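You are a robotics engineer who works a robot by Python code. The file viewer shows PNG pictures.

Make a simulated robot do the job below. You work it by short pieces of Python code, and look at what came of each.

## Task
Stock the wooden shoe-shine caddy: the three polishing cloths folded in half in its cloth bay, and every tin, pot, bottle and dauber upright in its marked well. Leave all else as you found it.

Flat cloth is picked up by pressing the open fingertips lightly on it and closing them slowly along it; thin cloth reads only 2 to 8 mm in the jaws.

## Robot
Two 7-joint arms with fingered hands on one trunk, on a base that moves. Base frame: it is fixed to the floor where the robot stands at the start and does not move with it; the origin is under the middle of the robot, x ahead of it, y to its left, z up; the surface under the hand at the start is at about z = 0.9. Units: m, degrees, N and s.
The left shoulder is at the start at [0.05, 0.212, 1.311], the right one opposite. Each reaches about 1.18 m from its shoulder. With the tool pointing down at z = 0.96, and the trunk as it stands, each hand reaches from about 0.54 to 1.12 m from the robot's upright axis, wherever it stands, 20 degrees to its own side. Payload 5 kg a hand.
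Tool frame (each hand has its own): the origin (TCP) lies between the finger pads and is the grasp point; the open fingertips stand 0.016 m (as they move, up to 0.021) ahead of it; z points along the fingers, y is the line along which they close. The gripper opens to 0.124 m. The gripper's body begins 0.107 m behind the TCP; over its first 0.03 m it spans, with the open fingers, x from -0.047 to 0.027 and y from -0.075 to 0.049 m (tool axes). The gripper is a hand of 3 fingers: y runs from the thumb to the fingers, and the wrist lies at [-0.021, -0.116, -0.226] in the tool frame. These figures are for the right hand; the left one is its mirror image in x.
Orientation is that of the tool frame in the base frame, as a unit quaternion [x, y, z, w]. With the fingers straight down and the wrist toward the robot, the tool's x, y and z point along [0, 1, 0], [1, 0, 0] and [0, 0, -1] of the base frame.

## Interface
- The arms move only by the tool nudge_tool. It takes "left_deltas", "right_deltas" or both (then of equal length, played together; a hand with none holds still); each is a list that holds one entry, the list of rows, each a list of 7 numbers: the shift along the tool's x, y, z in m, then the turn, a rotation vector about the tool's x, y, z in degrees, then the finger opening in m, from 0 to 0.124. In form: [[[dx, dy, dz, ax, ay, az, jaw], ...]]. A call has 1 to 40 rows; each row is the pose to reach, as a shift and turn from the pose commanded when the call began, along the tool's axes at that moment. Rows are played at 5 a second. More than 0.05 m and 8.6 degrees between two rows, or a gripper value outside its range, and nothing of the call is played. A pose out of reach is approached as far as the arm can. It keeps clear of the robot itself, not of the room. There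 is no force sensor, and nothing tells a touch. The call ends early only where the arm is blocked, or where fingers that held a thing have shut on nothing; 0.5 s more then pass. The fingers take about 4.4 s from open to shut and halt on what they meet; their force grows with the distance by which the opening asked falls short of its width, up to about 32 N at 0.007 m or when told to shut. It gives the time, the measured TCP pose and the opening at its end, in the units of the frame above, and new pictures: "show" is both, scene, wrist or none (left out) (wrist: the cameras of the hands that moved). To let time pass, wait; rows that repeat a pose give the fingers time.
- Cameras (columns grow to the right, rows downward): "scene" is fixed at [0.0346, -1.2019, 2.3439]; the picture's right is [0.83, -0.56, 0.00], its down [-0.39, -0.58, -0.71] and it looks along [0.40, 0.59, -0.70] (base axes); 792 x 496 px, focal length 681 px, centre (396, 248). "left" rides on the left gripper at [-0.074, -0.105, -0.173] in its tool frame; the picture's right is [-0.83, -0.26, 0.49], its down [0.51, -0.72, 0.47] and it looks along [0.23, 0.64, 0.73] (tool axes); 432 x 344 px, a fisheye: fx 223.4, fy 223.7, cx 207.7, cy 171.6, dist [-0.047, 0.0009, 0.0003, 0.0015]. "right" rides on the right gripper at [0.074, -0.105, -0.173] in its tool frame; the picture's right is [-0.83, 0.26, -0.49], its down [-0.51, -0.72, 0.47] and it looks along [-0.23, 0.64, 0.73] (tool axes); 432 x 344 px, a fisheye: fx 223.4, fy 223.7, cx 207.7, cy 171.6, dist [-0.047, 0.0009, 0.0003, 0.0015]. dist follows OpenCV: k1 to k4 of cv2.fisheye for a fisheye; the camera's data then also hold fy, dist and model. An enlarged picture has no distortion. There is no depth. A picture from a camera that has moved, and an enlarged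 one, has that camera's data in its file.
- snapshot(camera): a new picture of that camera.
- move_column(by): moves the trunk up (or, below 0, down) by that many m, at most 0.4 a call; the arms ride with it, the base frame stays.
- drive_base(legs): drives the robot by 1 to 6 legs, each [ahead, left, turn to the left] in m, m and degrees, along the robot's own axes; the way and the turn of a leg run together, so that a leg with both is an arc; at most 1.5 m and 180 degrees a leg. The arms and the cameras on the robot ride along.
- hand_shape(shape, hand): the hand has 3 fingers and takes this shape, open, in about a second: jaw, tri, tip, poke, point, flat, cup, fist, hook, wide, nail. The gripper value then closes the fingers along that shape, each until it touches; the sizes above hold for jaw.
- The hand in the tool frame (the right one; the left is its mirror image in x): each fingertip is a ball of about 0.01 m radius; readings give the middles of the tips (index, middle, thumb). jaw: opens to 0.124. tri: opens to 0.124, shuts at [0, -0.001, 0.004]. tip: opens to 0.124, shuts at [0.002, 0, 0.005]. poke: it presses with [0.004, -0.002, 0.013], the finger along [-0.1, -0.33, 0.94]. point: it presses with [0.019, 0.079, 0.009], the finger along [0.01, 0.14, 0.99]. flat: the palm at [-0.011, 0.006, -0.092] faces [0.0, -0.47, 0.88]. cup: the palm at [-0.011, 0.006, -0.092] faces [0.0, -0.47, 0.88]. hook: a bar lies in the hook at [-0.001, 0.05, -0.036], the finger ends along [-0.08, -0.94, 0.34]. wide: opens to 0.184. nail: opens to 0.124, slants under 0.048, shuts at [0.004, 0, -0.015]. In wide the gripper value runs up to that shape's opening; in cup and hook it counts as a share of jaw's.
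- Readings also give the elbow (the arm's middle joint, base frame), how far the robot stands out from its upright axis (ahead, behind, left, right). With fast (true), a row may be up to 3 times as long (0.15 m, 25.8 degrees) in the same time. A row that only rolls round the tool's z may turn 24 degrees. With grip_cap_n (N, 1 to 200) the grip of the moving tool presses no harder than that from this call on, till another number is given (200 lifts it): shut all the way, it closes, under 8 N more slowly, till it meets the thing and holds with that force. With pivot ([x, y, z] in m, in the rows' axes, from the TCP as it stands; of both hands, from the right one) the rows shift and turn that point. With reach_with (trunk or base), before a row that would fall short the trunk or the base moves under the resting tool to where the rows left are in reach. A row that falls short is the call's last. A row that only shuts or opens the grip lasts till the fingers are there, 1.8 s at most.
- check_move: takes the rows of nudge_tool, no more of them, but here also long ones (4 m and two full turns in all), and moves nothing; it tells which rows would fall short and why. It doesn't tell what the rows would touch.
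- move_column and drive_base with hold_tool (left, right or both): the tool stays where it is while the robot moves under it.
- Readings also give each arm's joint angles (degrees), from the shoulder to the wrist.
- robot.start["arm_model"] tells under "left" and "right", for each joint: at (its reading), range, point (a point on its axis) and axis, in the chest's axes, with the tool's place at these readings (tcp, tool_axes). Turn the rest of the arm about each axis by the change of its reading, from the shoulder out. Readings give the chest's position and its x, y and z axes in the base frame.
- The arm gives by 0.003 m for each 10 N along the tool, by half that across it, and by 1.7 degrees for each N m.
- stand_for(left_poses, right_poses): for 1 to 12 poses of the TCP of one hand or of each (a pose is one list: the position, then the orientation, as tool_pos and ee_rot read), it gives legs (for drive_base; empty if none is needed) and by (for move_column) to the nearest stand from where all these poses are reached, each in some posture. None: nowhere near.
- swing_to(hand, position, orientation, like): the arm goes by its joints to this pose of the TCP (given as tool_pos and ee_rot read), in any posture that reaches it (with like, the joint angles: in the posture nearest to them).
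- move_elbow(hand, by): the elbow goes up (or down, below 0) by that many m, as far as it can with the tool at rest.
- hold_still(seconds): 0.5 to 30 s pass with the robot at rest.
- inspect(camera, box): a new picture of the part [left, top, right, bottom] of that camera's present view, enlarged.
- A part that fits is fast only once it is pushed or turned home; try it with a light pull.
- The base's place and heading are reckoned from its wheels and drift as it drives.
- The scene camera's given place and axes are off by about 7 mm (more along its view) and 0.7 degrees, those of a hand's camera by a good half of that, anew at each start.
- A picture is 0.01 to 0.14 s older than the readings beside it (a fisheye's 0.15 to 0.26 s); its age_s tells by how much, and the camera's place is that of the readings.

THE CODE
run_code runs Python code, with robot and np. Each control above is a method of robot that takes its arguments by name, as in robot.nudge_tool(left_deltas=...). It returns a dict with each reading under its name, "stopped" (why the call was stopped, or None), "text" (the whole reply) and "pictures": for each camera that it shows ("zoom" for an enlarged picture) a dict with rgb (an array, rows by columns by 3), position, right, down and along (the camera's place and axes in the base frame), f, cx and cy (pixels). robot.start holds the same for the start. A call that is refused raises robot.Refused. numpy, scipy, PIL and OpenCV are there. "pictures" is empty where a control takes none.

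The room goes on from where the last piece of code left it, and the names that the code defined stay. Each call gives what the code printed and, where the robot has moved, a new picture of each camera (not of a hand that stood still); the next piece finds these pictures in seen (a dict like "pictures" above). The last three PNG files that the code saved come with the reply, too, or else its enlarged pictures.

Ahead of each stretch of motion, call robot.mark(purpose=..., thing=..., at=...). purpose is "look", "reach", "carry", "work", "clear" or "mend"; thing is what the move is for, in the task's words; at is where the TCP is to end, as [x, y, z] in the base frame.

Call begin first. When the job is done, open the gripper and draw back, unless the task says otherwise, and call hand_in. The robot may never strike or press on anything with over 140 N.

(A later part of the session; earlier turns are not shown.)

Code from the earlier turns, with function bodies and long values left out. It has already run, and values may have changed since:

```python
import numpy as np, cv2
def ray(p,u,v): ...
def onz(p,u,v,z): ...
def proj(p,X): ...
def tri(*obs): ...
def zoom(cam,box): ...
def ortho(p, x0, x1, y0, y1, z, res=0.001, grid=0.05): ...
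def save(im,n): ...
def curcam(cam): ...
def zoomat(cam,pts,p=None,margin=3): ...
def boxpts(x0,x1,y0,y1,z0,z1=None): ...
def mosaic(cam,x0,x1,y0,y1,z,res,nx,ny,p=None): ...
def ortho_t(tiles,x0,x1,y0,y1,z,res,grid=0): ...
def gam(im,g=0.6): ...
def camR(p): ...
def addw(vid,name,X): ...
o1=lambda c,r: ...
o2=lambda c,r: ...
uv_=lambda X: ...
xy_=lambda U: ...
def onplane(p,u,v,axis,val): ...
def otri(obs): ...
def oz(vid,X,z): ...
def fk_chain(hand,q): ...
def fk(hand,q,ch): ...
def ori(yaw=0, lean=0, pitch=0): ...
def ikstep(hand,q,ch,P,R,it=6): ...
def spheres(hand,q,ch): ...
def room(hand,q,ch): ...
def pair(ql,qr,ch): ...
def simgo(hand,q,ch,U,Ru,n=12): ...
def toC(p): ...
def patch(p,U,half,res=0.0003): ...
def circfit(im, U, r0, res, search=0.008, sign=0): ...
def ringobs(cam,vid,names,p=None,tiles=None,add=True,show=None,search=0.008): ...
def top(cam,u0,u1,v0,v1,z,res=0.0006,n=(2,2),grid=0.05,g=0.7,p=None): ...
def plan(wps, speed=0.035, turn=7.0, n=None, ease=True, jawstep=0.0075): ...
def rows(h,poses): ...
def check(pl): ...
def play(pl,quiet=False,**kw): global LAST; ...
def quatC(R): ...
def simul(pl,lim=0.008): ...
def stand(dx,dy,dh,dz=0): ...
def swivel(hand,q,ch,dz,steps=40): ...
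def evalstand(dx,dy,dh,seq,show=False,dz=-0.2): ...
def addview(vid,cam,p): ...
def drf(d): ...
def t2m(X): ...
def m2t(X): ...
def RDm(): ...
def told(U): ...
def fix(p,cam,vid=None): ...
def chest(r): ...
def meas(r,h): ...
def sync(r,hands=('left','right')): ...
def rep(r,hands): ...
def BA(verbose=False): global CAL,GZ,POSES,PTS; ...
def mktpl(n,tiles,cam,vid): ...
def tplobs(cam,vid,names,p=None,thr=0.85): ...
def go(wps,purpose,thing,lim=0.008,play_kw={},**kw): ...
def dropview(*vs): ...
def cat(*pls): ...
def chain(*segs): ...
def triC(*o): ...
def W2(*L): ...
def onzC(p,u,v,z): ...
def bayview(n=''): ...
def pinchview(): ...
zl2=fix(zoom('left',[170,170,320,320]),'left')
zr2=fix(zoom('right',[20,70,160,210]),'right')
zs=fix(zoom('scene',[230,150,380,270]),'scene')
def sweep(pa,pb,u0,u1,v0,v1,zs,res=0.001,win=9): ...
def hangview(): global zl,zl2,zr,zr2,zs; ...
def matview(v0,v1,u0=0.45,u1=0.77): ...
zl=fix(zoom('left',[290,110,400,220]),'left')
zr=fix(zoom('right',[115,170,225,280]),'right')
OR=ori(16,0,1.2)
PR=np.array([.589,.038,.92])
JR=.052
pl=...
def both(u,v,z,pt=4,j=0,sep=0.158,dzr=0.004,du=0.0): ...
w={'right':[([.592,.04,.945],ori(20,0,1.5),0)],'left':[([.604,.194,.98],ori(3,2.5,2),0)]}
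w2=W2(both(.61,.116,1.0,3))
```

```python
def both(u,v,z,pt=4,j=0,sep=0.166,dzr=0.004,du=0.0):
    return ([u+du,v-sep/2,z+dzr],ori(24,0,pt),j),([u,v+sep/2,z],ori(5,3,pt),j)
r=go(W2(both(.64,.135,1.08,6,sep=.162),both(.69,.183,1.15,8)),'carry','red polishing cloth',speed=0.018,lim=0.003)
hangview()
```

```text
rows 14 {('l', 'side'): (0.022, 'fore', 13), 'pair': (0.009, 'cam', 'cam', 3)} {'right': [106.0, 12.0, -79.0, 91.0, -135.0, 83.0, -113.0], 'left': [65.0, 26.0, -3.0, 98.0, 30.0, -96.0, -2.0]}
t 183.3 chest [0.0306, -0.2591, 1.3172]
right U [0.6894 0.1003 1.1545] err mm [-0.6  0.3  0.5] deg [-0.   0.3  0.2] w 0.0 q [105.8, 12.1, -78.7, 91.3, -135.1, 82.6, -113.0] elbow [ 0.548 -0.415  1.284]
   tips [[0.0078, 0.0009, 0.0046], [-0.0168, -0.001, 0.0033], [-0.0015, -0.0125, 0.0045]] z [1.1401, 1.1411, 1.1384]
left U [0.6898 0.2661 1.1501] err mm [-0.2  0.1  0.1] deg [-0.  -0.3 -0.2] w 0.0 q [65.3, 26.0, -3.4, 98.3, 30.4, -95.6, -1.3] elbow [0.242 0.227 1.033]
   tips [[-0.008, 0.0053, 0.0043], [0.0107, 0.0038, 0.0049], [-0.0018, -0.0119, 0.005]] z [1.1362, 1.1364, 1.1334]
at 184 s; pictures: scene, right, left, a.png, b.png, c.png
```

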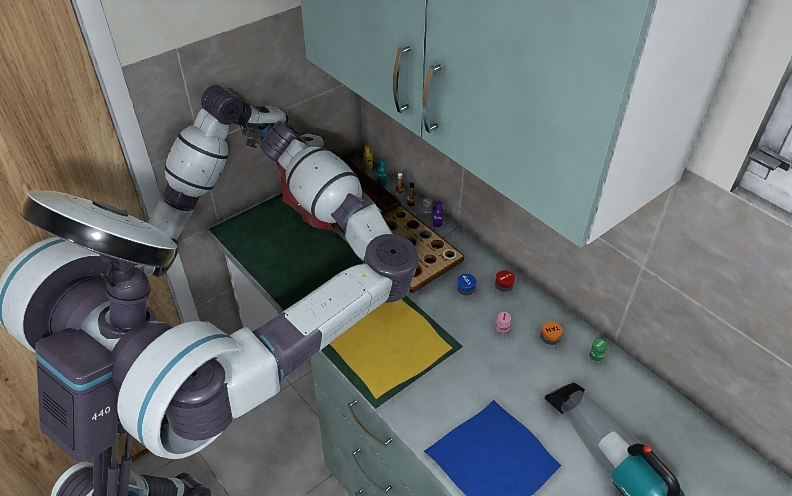

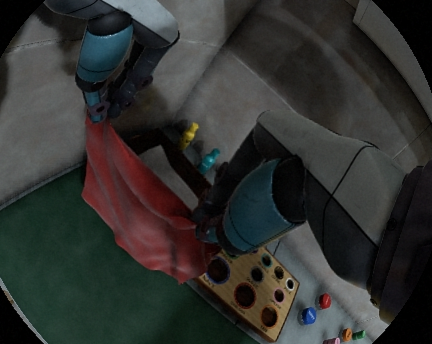

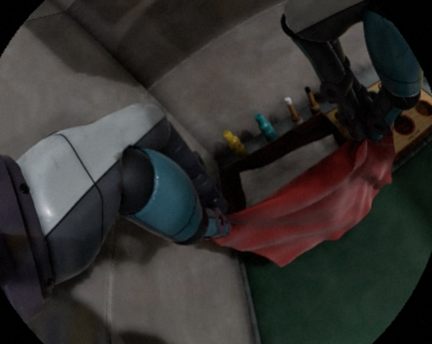

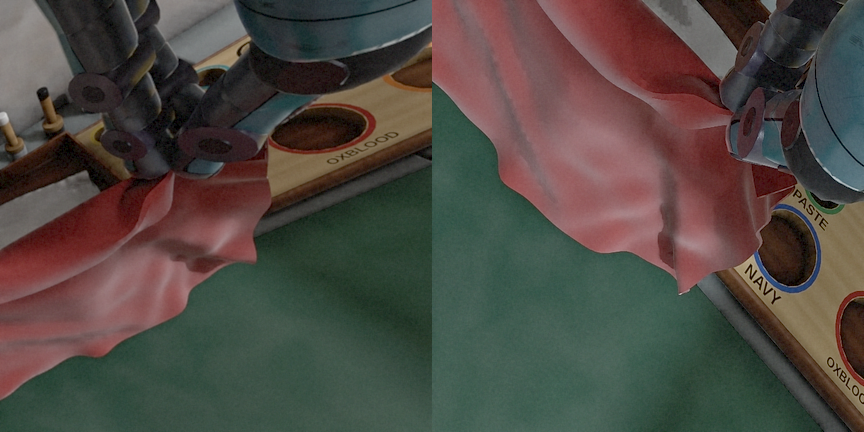

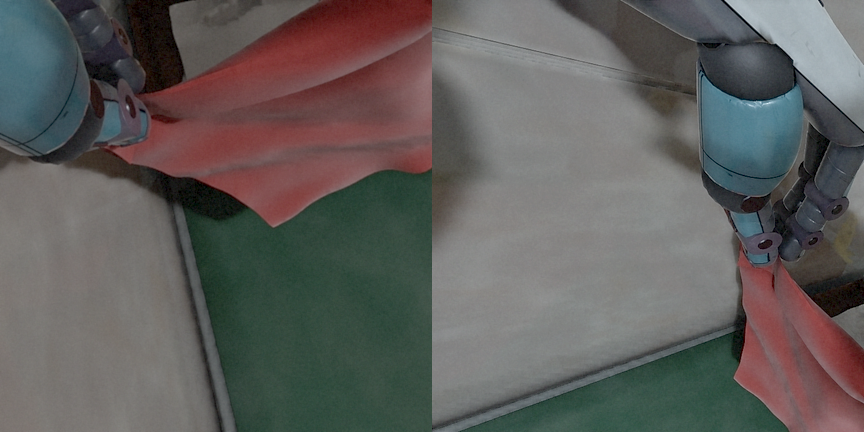

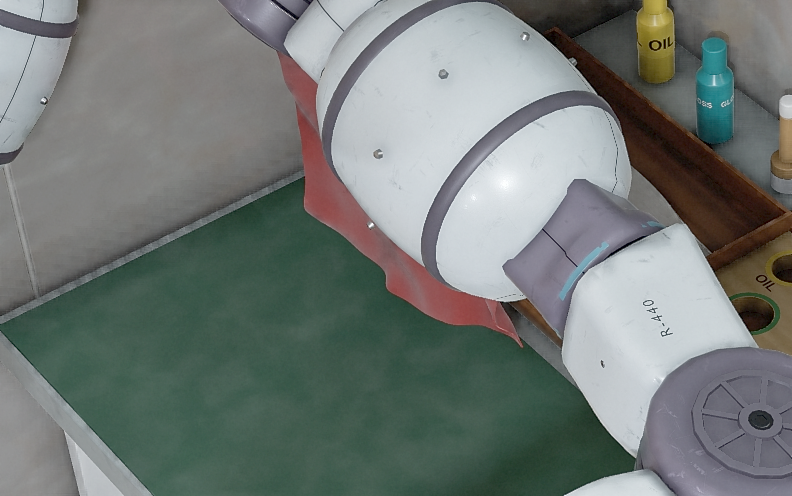

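```python
print('lowL',triC((zl2,273,226),(zr2,302,379),(zs,304,209)))
print('lowR',triC((zl,256,261),(zr,248,294),(zs,522,347)))
print('mid',triC((zl,102,357),(zr,68,178),(zs,386,286)))
save(gam(zoom('left',[335,135,405,205])['rgb'],.5),'a.png'); save(gam(zoom('right',[150,225,220,295])['rgb'],.55),'b.png'); save(gam(zoom('scene',[290,195,345,245])['rgb'],.55),'c.png')
```

```text
lowL (array([0.676 , 0.2618, 0.9509]), [0.0005, 0.0008, 0.0003])
lowR (array([0.7087, 0.0319, 0.9557]), [0.0045, 0.0048, 0.0027])
mid (array([0.6809, 0.1613, 0.9407]), [0.0023, 0.0026, 0.0004])
at 184 s; pictures: a.png, b.png, c.png
```

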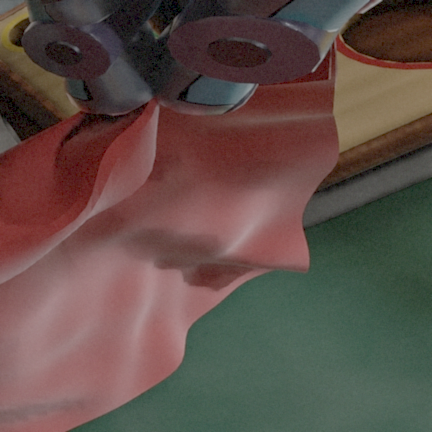

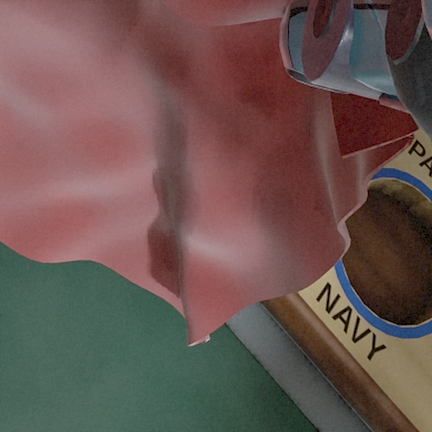

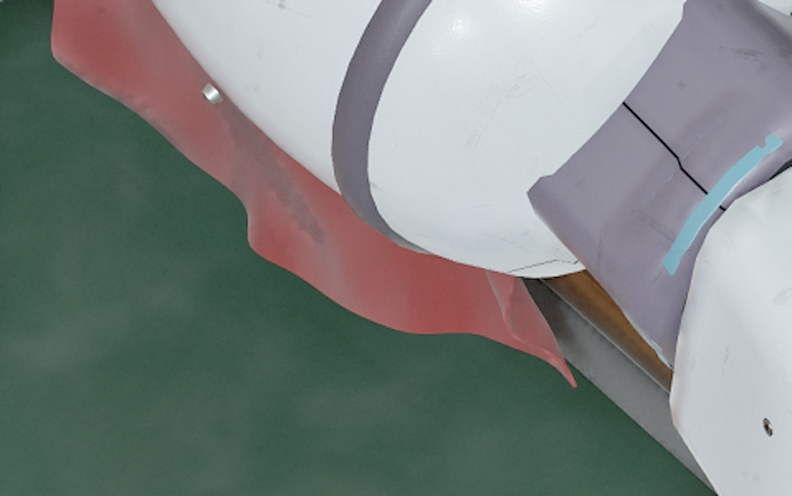

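```python
def both(u,v,z,pt=6,j=0,sep=0.166,dzr=0.004,du=0.0):
    return ([u+du,v-sep/2,z+dzr],ori(29,2,pt),j),([u,v+sep/2,z],ori(8,6,pt),j)
r=go(W2(both(.745,.198,1.118),both(.82,.199,1.098),both(.87,.199,1.052)),'work','fold the red polishing cloth into the bay',speed=0.02,lim=0.008)
if r: bayview()
```

```text
rows 14 {('l', 'side'): (0.021, 'fore', 0), 'pair': (0.015, 'cam', 'cam', 0)} {'right': [101.0, 5.0, -78.0, 56.0, -129.0, 58.0, -138.0], 'left': [78.0, 17.0, -13.0, 62.0, 20.0, -74.0, -5.0]}
t 187.7 chest [0.03, -0.2595, 1.3189]
right U [0.8697 0.116  1.0563] err mm [-0.3  0.   0.3] deg [ 0.  -0.1 -0.1] w 0.0 q [100.9, 4.7, -78.5, 55.6, -128.8, 58.1, -138.2] elbow [ 0.533 -0.356  1.246]
   tips [[0.0078, 0.0009, 0.0046], [-0.0168, -0.001, 0.0033], [-0.0015, -0.0125, 0.0045]] z [1.0421, 1.0423, 1.0405]
left U [0.87   0.282  1.0523] err mm [0.  0.  0.3] deg [ 0.1 -0.2 -0.2] w 0.0 q [77.4, 17.2, -13.3, 61.6, 20.3, -73.2, -5.4] elbow [0.332 0.173 1.096]
   tips [[-0.008, 0.0053, 0.0043], [0.0107, 0.0038, 0.0049], [-0.0018, -0.0119, 0.005]] z [1.0378, 1.039, 1.0359]
at 188 s; pictures: scene, right, left, a.png, b.png
```

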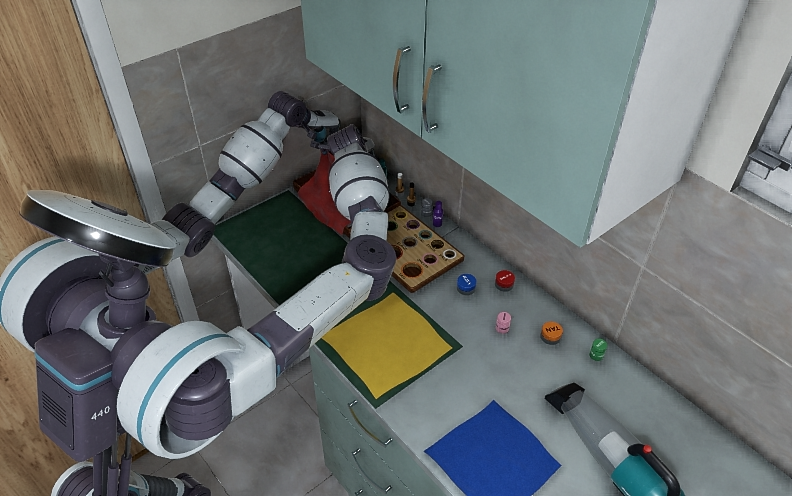

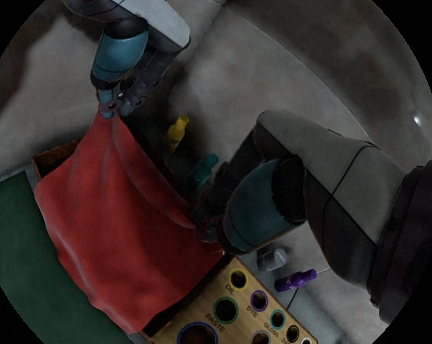

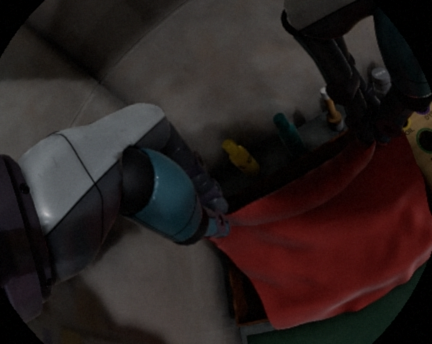

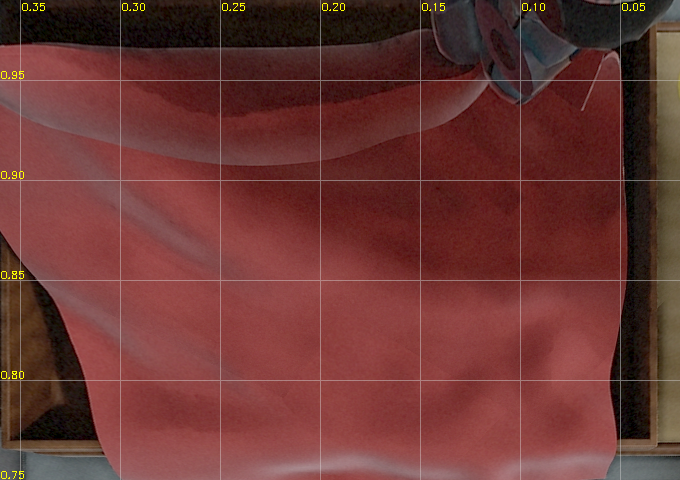

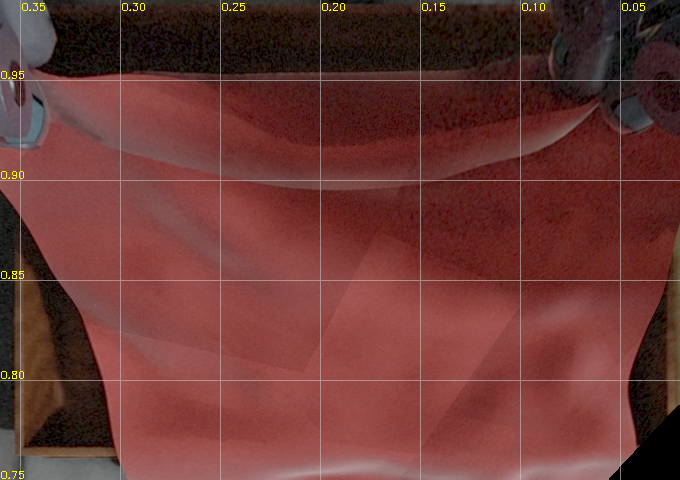

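```python
save(top('right',0.70,0.85,0.02,0.36,0.93,res=0.0005,n=(1,2),g=0.6),'c.png')
r=go(W2(both(.928,.197,1.064)),'work','fold the red polishing cloth into the bay',speed=0.014,lim=0.008)
def bayview(z=0.914):
    save(gam(top('right',0.73,0.99,0.02,0.36,z,res=0.0005,n=(2,2),g=1),0.55),'a.png');save(gam(top('left',0.73,0.99,0.02,0.36,z,res=0.0005,n=(2,2),g=1),0.45),'b.png')
if r: bayview()
```

```text
rows 7 {('l', 'side'): (0.027, 'wrist', 0), 'pair': (0.019, 'cam', 'cam', 0)} {'right': [103.0, -2.0, -76.0, 37.0, -123.0, 53.0, -151.0], 'left': [87.0, 13.0, -15.0, 44.0, 19.0, -66.0, -8.0]}
t 189.5 chest [0.0303, -0.2595, 1.3189]
right U [0.9279 0.1145 1.0684] err mm [-0.1  0.5  0.4] deg [ 0.1 -0.1 -0. ] w 0.0 q [103.0, -1.6, -76.3, 37.5, -122.6, 53.2, -150.8] elbow [ 0.52  -0.304  1.265]
   tips [[0.0078, 0.0009, 0.0046], [-0.0168, -0.001, 0.0033], [-0.0015, -0.0125, 0.0045]] z [1.0542, 1.0544, 1.0525]
left U [0.9281 0.2795 1.0647] err mm [ 0.1 -0.5  0.7] deg [ 0.2 -0.1 -0.4] w 0.0 q [86.8, 13.1, -14.8, 44.2, 19.2, -66.0, -8.0] elbow [0.377 0.149 1.162]
   tips [[-0.008, 0.0053, 0.0043], [0.0107, 0.0038, 0.0049], [-0.0018, -0.0119, 0.005]] z [1.0502, 1.0514, 1.0483]
at 190 s; pictures: scene, right, left, c.png, a.png, b.png
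```

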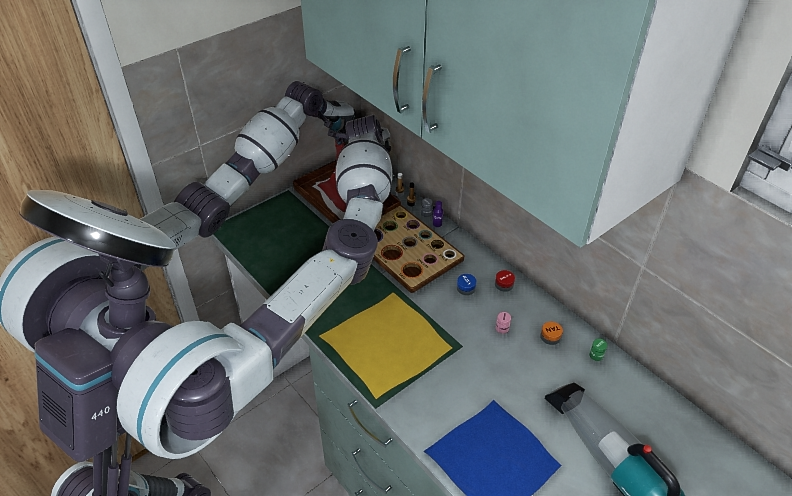

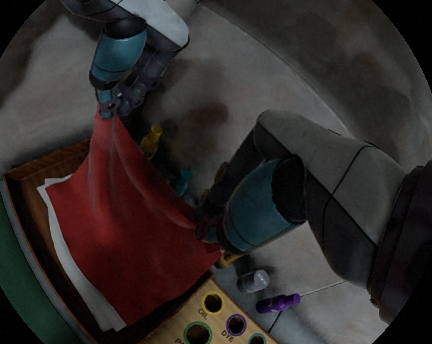

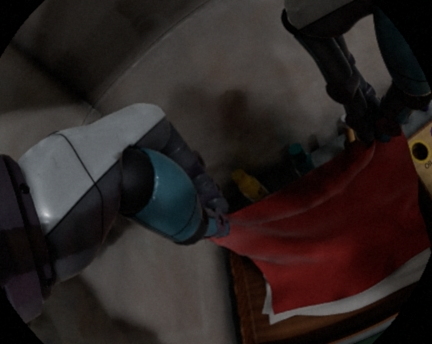

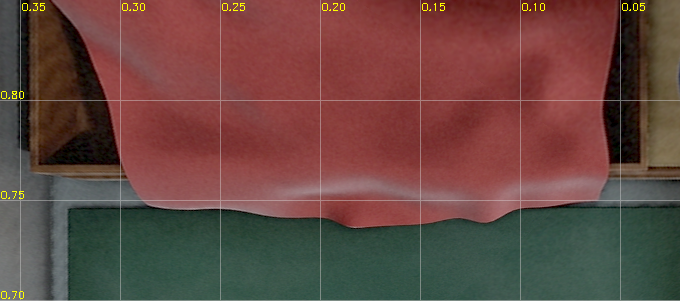

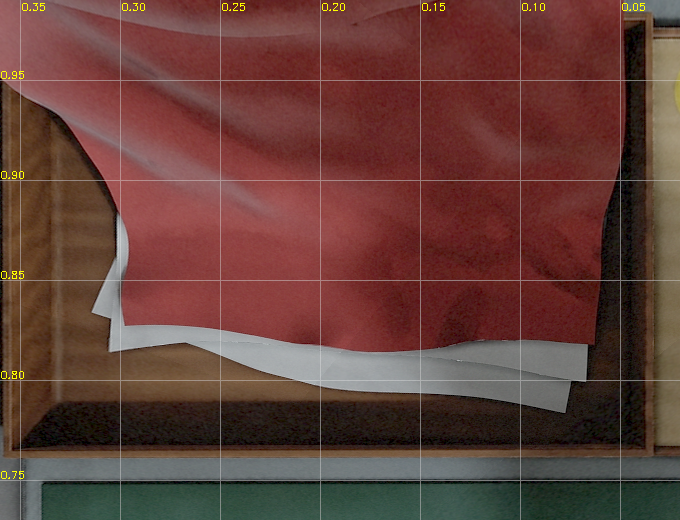

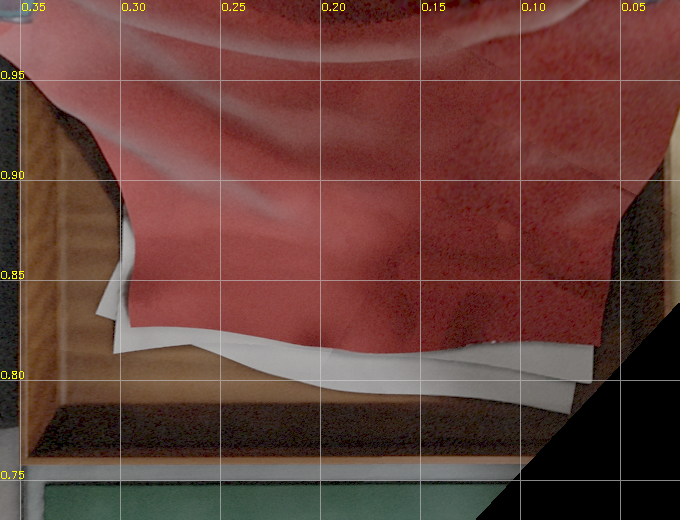

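```python
r=go(W2(both(.934,.194,1.01,4),both(.91,.19,.984,4),both(.862,.187,.952,4)),'work','fold the red polishing cloth into the bay',speed=0.018,lim=0.008)
if r: bayview(0.918)
```

```text
rows 11 {('l', 'side'): (0.029, 'wrist', 0), 'pair': (0.017, 'cam', 'cam', 4)} {'right': [95.0, 5.0, -81.0, 54.0, -131.0, 54.0, -137.0], 'left': [72.0, 16.0, -14.0, 60.0, 19.0, -68.0, -4.0]}
t 192.9 chest [0.0303, -0.2596, 1.3184]
right U [0.8614 0.1041 0.956 ] err mm [-0.6  0.1  0. ] deg [ 0.2 -0.2  0. ] w 0.0 q [99.2, 5.4, -89.1, 54.4, -125.6, 50.5, -133.8] elbow [ 0.532 -0.361  1.224]
   tips [[0.0078, 0.0009, 0.0046], [-0.0168, -0.001, 0.0033], [-0.0015, -0.0125, 0.0045]] z [0.9418, 0.942, 0.9405]
left U [0.8618 0.2703 0.9519] err mm [-0.2  0.3 -0.1] deg [-0.1 -0.2 -0. ] w 0.0 q [71.8, 16.2, -13.8, 59.8, 19.0, -67.9, -4.6] elbow [0.313 0.16  1.055]
   tips [[-0.008, 0.0053, 0.0043], [0.0107, 0.0038, 0.0049], [-0.0018, -0.0119, 0.005]] z [0.9372, 0.9384, 0.9359]
at 193 s; pictures: scene, right, left, a.png, b.png
```

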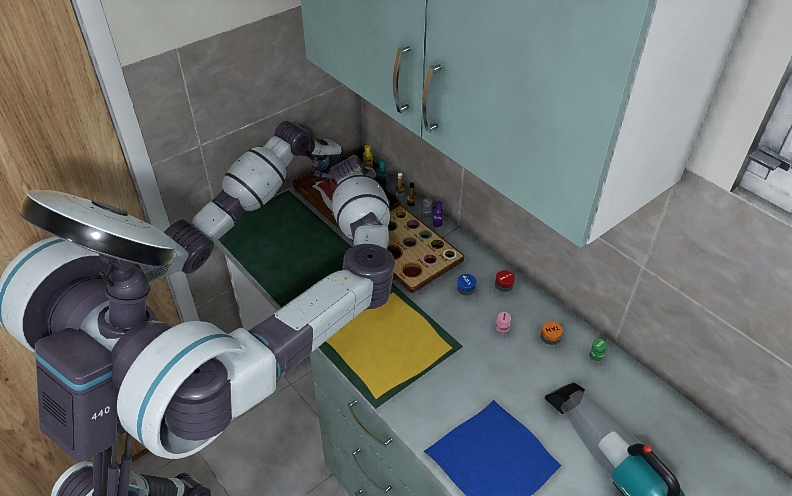

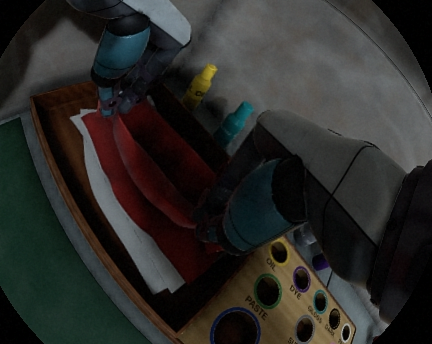

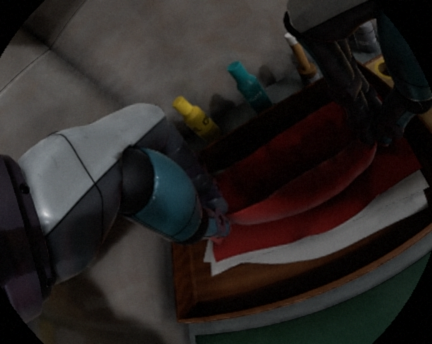

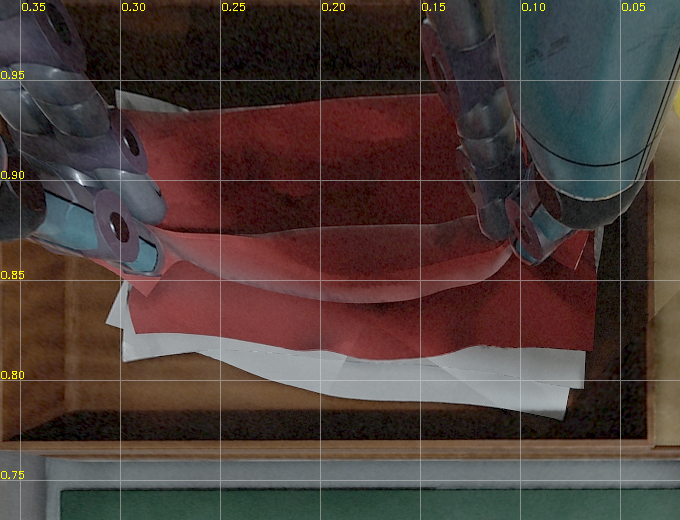

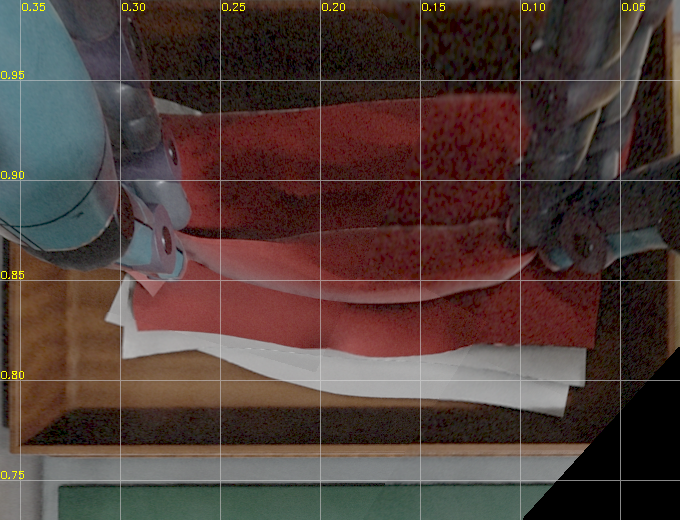

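```python
pl=chain((W2(both(.853,.187,.949,4)),dict(speed=0.01,ease=False)),(W2(both(.834,.187,.949,4,.03)),dict(jawstep=0.005,ease=False)),(W2(both(.832,.187,1.0,4,.04),both(.77,.14,1.03,4,.055)),dict(speed=0.03)))
if simul(pl,0.008):
    robot.mark(purpose='clear',thing='red polishing cloth',at=told([.77,.223,1.03])); r=play(pl); bayview(0.918)
```

```text
rows 14 {('l', 'side'): (0.038, 'wrist', 0), 'pair': (0.017, 'cam', 'cam', 0)} {'right': [104.0, 17.0, -89.0, 82.0, -129.0, 63.0, -121.0], 'left': [64.0, 20.0, -12.0, 86.0, 19.0, -86.0, 2.0]}
t 196.5 chest [0.0302, -0.2592, 1.3184]
right U [0.769  0.0573 1.0338] err mm [-1.   0.3 -0.2] deg [ 0.2 -0.3  0. ] w 0.0521 q [103.9, 17.4, -89.2, 82.5, -129.0, 62.3, -120.1] elbow [ 0.548 -0.459  1.265]
   tips [[0.0089, 0.0367, 0.0055], [-0.0158, 0.0367, 0.005], [-0.001, -0.0381, 0.0025]] z [1.0214, 1.0211, 1.0184]
left U [0.7699 0.2241 1.0301] err mm [-0.1  1.1  0.1] deg [-0.  -0.2 -0. ] w 0.0502 q [64.2, 19.7, -12.1, 86.3, 19.4, -85.3, 1.9] elbow [0.264 0.178 1.013]
   tips [[-0.009, 0.036, 0.0053], [0.0166, 0.036, 0.0049], [0.0, -0.0366, 0.0033]] z [1.0166, 1.0196, 1.0141]
at 196 s; pictures: scene, right, left, a.png, b.png
```

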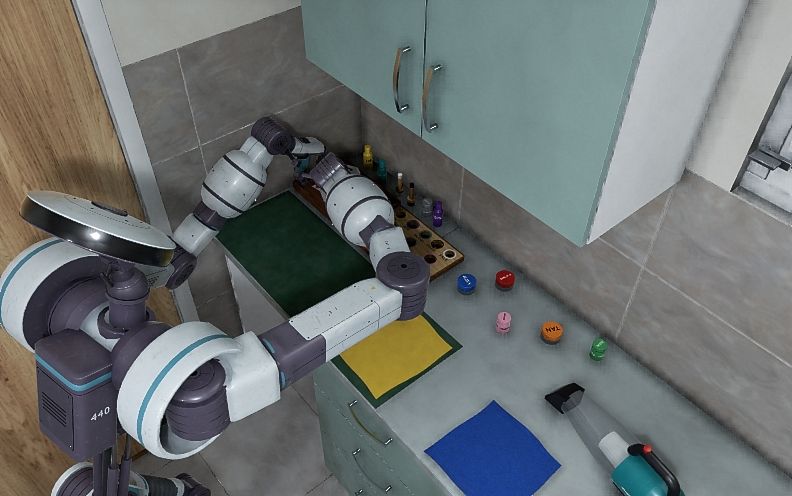

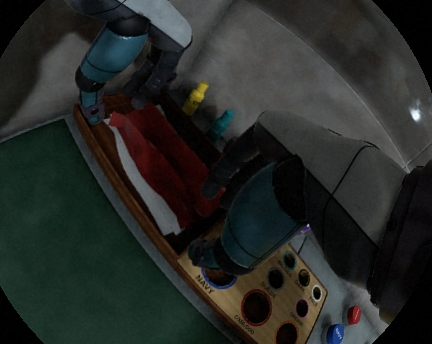

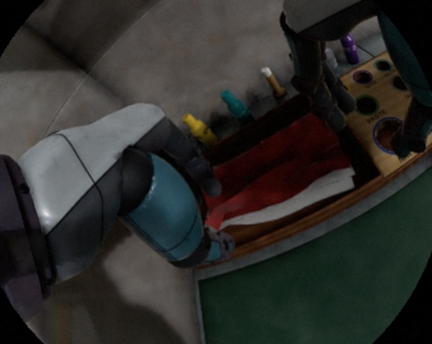

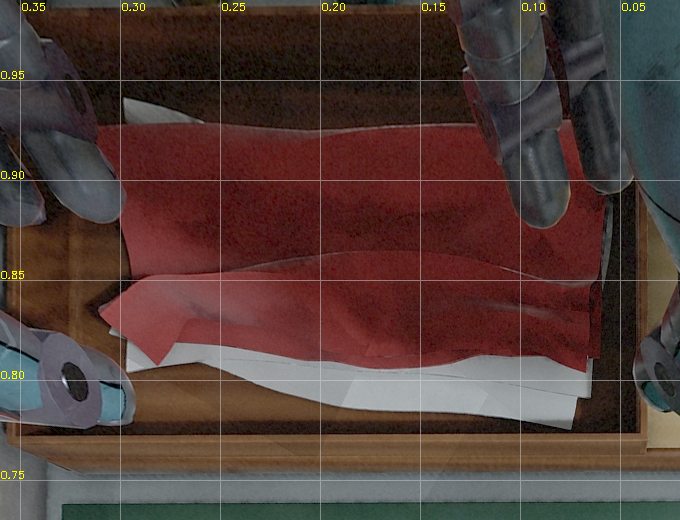

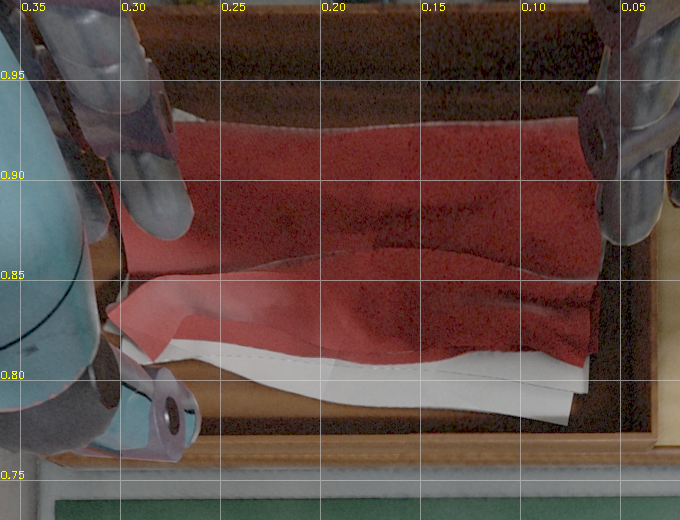

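```python
save(top('scene',0.43,0.80,-0.52,-0.17,0.906,res=0.0005,n=(2,2),grid=0.02),'a.png')
for nm,u in (('near',.5),('far',.692)):
    w={'right':[([.70,-.2,1.04],ori(18,0,3),.06),([u,-.422,.96],ori(12,0,1),.064),([u,-.422,.92],ori(12,0,1),.064)],'left':[([.70,-.03,1.04],ori(-3,3,3),.06),([u,-.257,.956],ori(-12,1.5,1),.064),([u,-.257,.916],ori(-12,1.5,1),.064)]}
    pl=plan(w); print(nm,simul(pl)); check(pl)
```

```text
rows 23 {('r', 'top'): (0.038, 'hand', 22), ('r', 'err'): (-0.022, '', 19), ('r', 'lim'): (0.5, 'j4', 22), ('l', 'top'): (0.034, 'hand', 22), ('l', 'lim'): (7.3, 'j6', 16), 'pair': (0.011, 'cam', 'cam', 6)} {'right': [87.0, 79.0, -97.0, 143.0, -155.0, 67.0, -98.0], 'left': [37.0, 6.0, -44.0, 127.0, 2.0, -99.0, 22.0]}
near False
right hand would fall short: row 18, 19, 20, 21, 22 (row 18: joint 4 at its end (1 is at the shoulder); short by 0.01 m and 0.0 degrees; another posture of the arm reaches the last pose; with reach_with the robot looks for a place from which the rows are in reach)
left fingertips at the last pose, as now bent (base frame): [[0.56, -0.213, 0.911], [0.562, -0.188, 0.912], [0.488, -0.196, 0.912]]
right fingertips at the last pose, as now bent (base frame): [[0.574, -0.344, 0.916], [0.582, -0.368, 0.916], [0.506, -0.376, 0.916]]
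rows 20 {('r', 'top'): (0.038, 'hand', 19), ('l', 'top'): (0.034, 'hand', 19), 'pair': (0.011, 'cam', 'cam', 6)} {'right': [95.0, 69.0, -95.0, 118.0, -140.0, 57.0, -112.0], 'left': [52.0, -2.0, -38.0, 99.0, 8.0, -88.0, 16.0]}
far True
every row is in reach
left fingertips at the last pose, as now bent (base frame): [[0.751, -0.193, 0.911], [0.753, -0.168, 0.912], [0.679, -0.176, 0.912]]
right fingertips at the last pose, as now bent (base frame): [[0.765, -0.324, 0.916], [0.773, -0.348, 0.916], [0.697, -0.356, 0.916]]
at 196 s; pictures: scene, a.png
```

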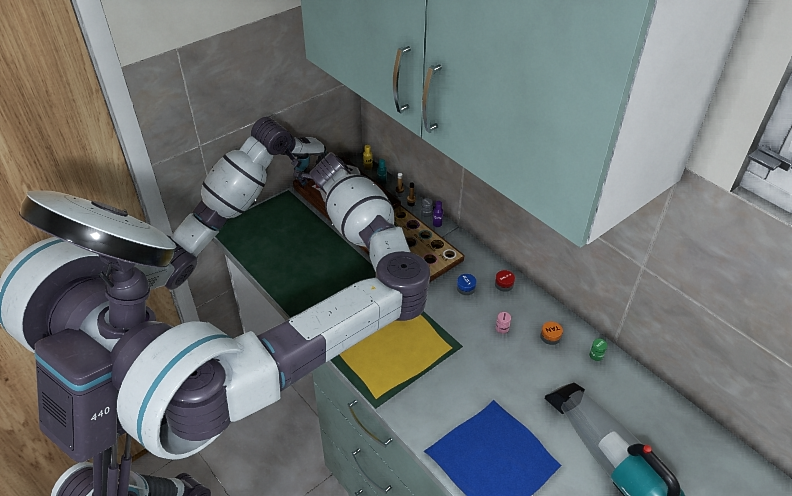

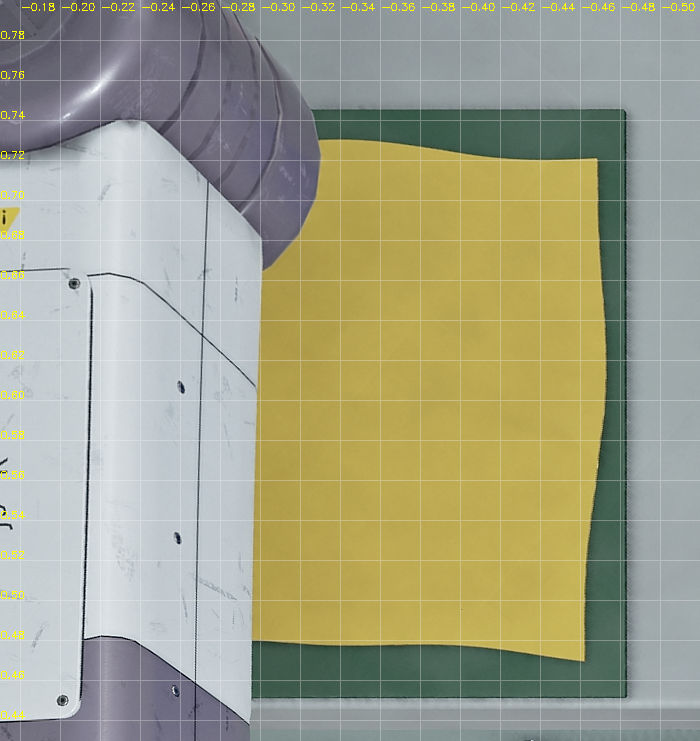

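```python
OR=ori(9,0,0.3); OL=ori(-9,1.5,0.3); J=.063
PR=np.array([.688,-.427,.9192]); PL=np.array([.691,-.262,.915])
pl=chain(({'right':[([.71,-.2,1.03],ori(17,0,2),.06),([.69,-.41,.975],OR,J),(PR+[0,0,.024],OR,J)],'left':[([.71,-.03,1.026],ori(-2,3,2),.06),([.692,-.245,.971],OL,J),(PL+[0,0,.024],OL,J)]},dict(speed=0.04)),
         ({'right':[(PR,OR,J)],'left':[(PL,OL,J)]},dict(speed=0.007,ease=False)))
if simul(pl,0.003):
    robot.mark(purpose='reach',thing='yellow polishing cloth',at=told(PL)); r=play(pl); matview(-0.52,-0.18,0.55,0.8)
```

```text
rows 21 {('r', 'top'): (0.036, 'hand', 20), ('l', 'top'): (0.032, 'hand', 20), 'pair': (-0.001, 'cam', 'cam', 13)} {'right': [95.0, 69.0, -95.0, 119.0, -140.0, 59.0, -109.0], 'left': [51.0, -3.0, -38.0, 98.0, 5.0, -90.0, 18.0]}
at 196 s; pictures: none, as the robot has not moved
```

```python
OR=ori(12,0,0.3); OL=ori(-11,1,0.3)
pl=chain(({'right':[([.71,-.2,1.03],ori(19,0,2),.06),([.69,-.412,.975],OR,J),(PR+[0,0,.024],OR,J)],'left':[([.71,-.03,1.026],ori(-3,3,2),.06),([.692,-.245,.971],OL,J),(PL+[0,0,.024],OL,J)]},dict(speed=0.04)),
         ({'right':[(PR,OR,J)],'left':[(PL,OL,J)]},dict(speed=0.007,ease=False)))
if simul(pl,0.003):
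    robot.mark(purpose='reach',thing='yellow polishing cloth',at=told(PL)); r=play(pl); matview(-0.52,-0.18,0.55,0.8)
```

```text
rows 21 {('r', 'top'): (0.036, 'hand', 20), ('l', 'top'): (0.032, 'hand', 20), 'pair': (0.011, 'cam', 'cam', 15)} {'right': [95.0, 70.0, -95.0, 118.0, -139.0, 57.0, -113.0], 'left': [51.0, -2.0, -38.0, 98.0, 7.0, -89.0, 17.0]}
t 201.1 chest [0.0289, -0.2596, 1.3187]
right U [ 0.6871 -0.4261  0.9209] err mm [-0.9  0.9  1.7] deg [ 0.1 -0.   0. ] w 0.0624 q [92.9, 69.7, -92.4, 118.4, -138.7, 57.3, -113.6] elbow [ 0.361 -0.843  1.253]
   tips [[0.0092, 0.0412, 0.0051], [-0.0162, 0.0415, 0.0051], [0.0004, -0.0423, 0.0031]] z [0.9061, 0.906, 0.9075]
left U [ 0.6906 -0.2621  0.9196] err mm [-0.4 -0.1  4.6] deg [-0.  -0.1 -0.1] w 0.0619 q [64.0, 9.4, -54.5, 98.6, 21.1, -84.6, 34.6] elbow [0.295 0.077 0.985]
   tips [[-0.0081, 0.0405, 0.005], [0.0159, 0.0411, 0.0049], [0.0014, -0.0428, 0.0037]] z [0.9048, 0.9053, 0.9056]
at 201 s; pictures: scene, right, left, a.png, b.png
```

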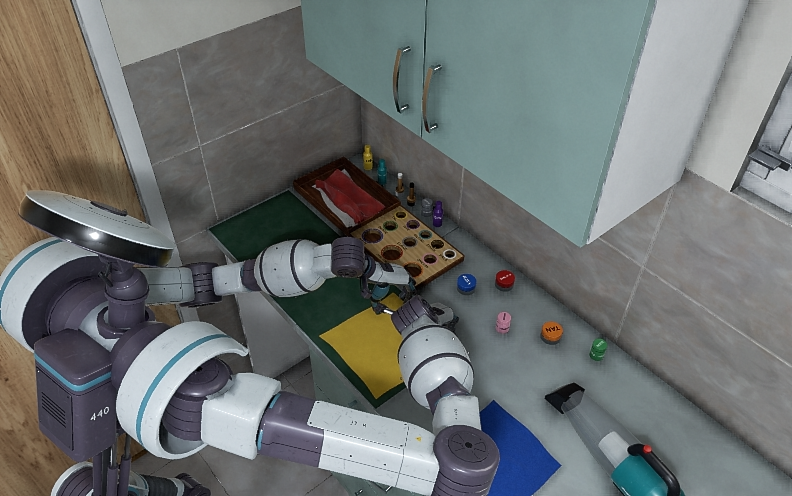

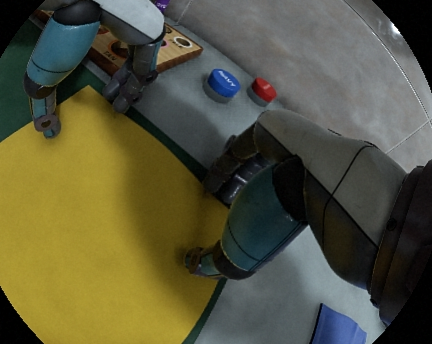

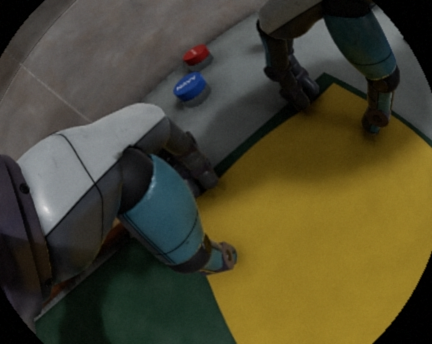

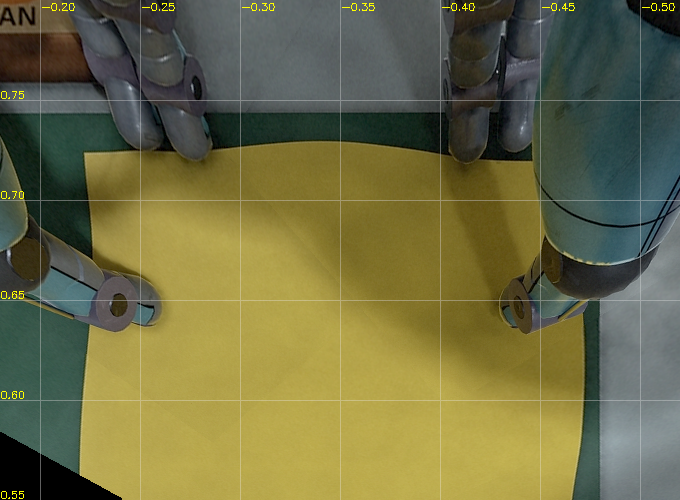

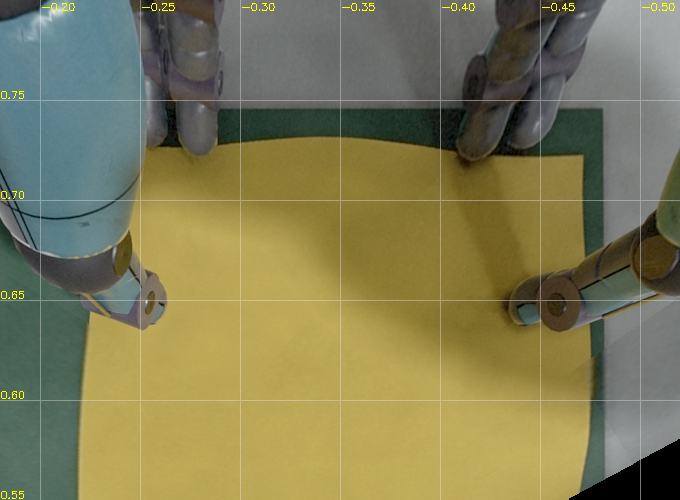

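```python
PR=PR-[0,0,.0012]; PL=PL+[0,0,.0016]
robot.mark(purpose='work',thing='pinch the hem of the yellow polishing cloth',at=told(PL))
r=play({'right':[(PR,OR,J)]+[(PR,OR,0)]*3,'left':[(PL,OL,J)]+[(PL,OL,0)]*3})
matview(-0.52,-0.18,0.55,0.8)
save(np.hstack([gam(zoom('right',[30,50,170,190])['rgb'],.6),gam(zoom('left',[160,160,280,280])['rgb'],.6),gam(zoom('right',[150,170,260,280])['rgb'],.6),gam(zoom('left',[290,70,390,170])['rgb'],.6)]),'c.png')
```

```text
t 205.4 chest [0.0291, -0.2594, 1.3184]
right U [ 0.6868 -0.4257  0.9208] err mm [-1.2  1.3  2.8] deg [ 0.1 -0.   0. ] w 0.0 q [92.9, 69.7, -92.3, 118.4, -138.6, 57.3, -113.6] elbow [ 0.361 -0.843  1.252]
   tips [[0.0088, -0.0025, 0.0034], [-0.0165, 0.0007, 0.0021], [-0.0012, -0.0151, 0.0005]] z [0.9074, 0.9087, 0.9102]
left U [ 0.6902 -0.2623  0.9192] err mm [-0.8 -0.3  2.6] deg [ 0.1 -0.1 -0.1] w 0.0 q [64.0, 9.4, -54.5, 98.6, 21.1, -84.6, 34.6] elbow [0.295 0.077 0.985]
   tips [[-0.0079, -0.0039, 0.003], [0.0154, -0.006, 0.001], [-0.0008, -0.0215, 0.0024]] z [0.906, 0.9085, 0.9067]
at 205 s; pictures: scene, right, left, a.png, b.png, c.png
```

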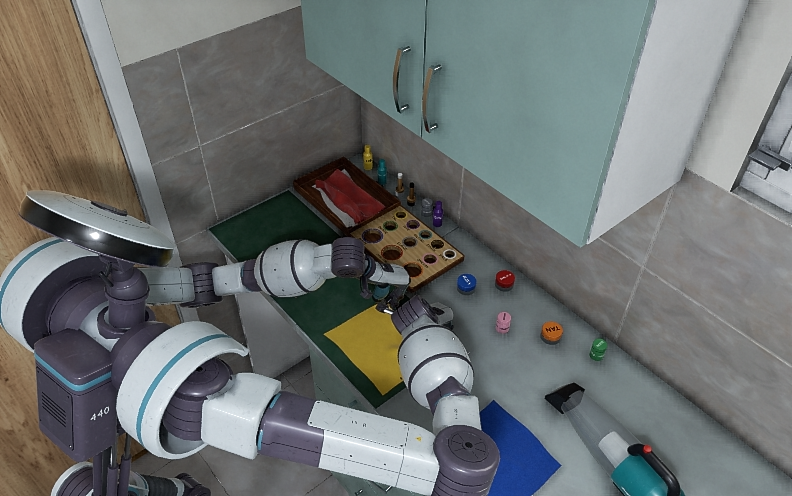

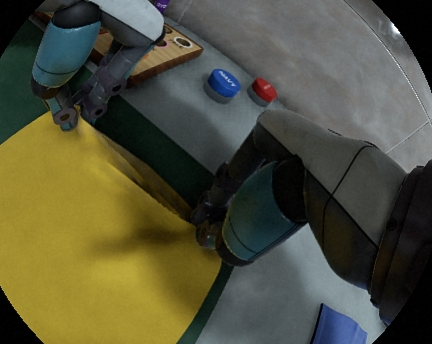

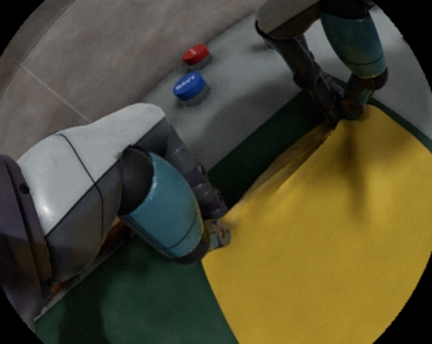

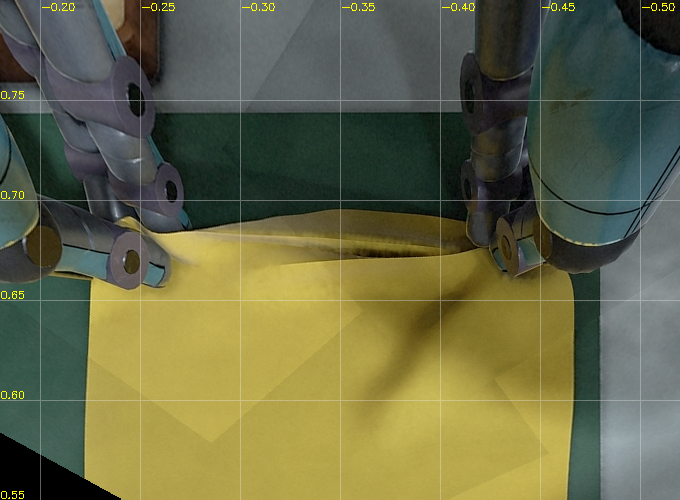

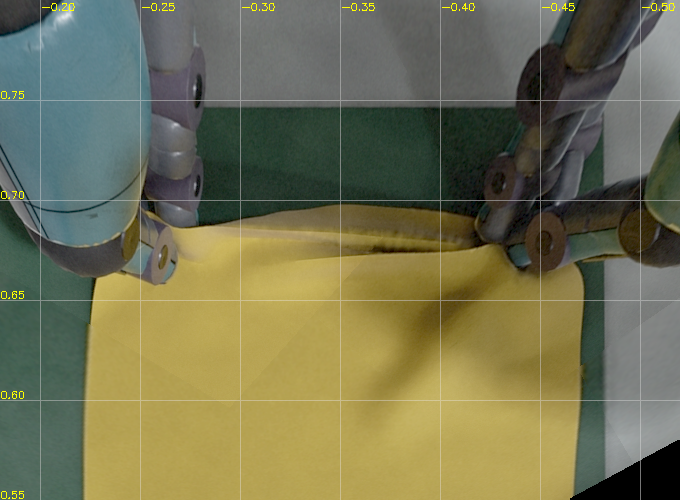

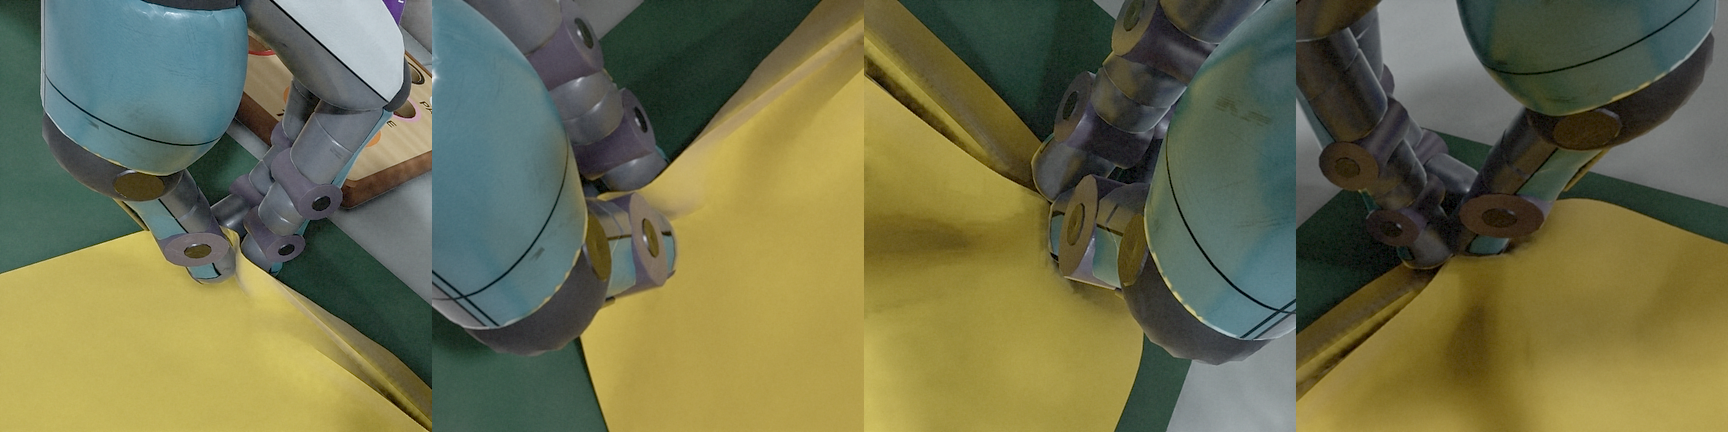

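```python
OR=ori(15,0,1); OL=ori(-12,1,1)
r=go({'right':[([.684,-.423,.94],ori(13,0,.5),0),([.67,-.422,.985],OR,0)],'left':[([.687,-.265,.938],ori(-11,1,.5),0),([.672,-.265,.983],OL,0)]},'carry','yellow polishing cloth',speed=0.012,lim=0.003)
save(np.hstack([gam(zoom('right',[30,50,170,190])['rgb'],.6),gam(zoom('left',[160,160,280,280])['rgb'],.6),gam(zoom('right',[150,170,260,280])['rgb'],.6),gam(zoom('left',[290,70,390,170])['rgb'],.6)]),'c.png')
```

```text
rows 9 {('r', 'top'): (0.039, 'hand', 0), ('l', 'top'): (0.038, 'hand', 0), 'pair': (0.006, 'cam', 'cam', 2)} {'right': [97.0, 73.0, -90.0, 123.0, -133.0, 60.0, -118.0], 'left': [67.0, 9.0, -53.0, 104.0, 24.0, -91.0, 35.0]}
t 207.7 chest [0.0302, -0.2593, 1.3186]
right U [ 0.6696 -0.4218  0.985 ] err mm [-0.4  0.2  0. ] deg [-0.   0.2 -0.3] w 0.0 q [98.1, 72.5, -90.8, 123.5, -132.6, 60.5, -118.1] elbow [ 0.348 -0.856  1.276]
   tips [[0.008, -0.0047, 0.0029], [-0.0146, 0.001, 0.003], [-0.002, -0.0144, 0.0013]] z [0.972, 0.972, 0.9735]
left U [ 0.6725 -0.2643  0.9828] err mm [ 0.5  0.7 -0.2] deg [-0.1 -0.1 -0. ] w 0.0 q [66.7, 9.5, -52.8, 104.3, 23.8, -90.8, 35.1] elbow [0.31  0.083 1.003]
   tips [[-0.0086, -0.0031, 0.0031], [0.0154, -0.006, 0.001], [-0.0008, -0.0215, 0.0024]] z [0.9695, 0.9719, 0.97]
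at 208 s; pictures: scene, right, left, c.png
```

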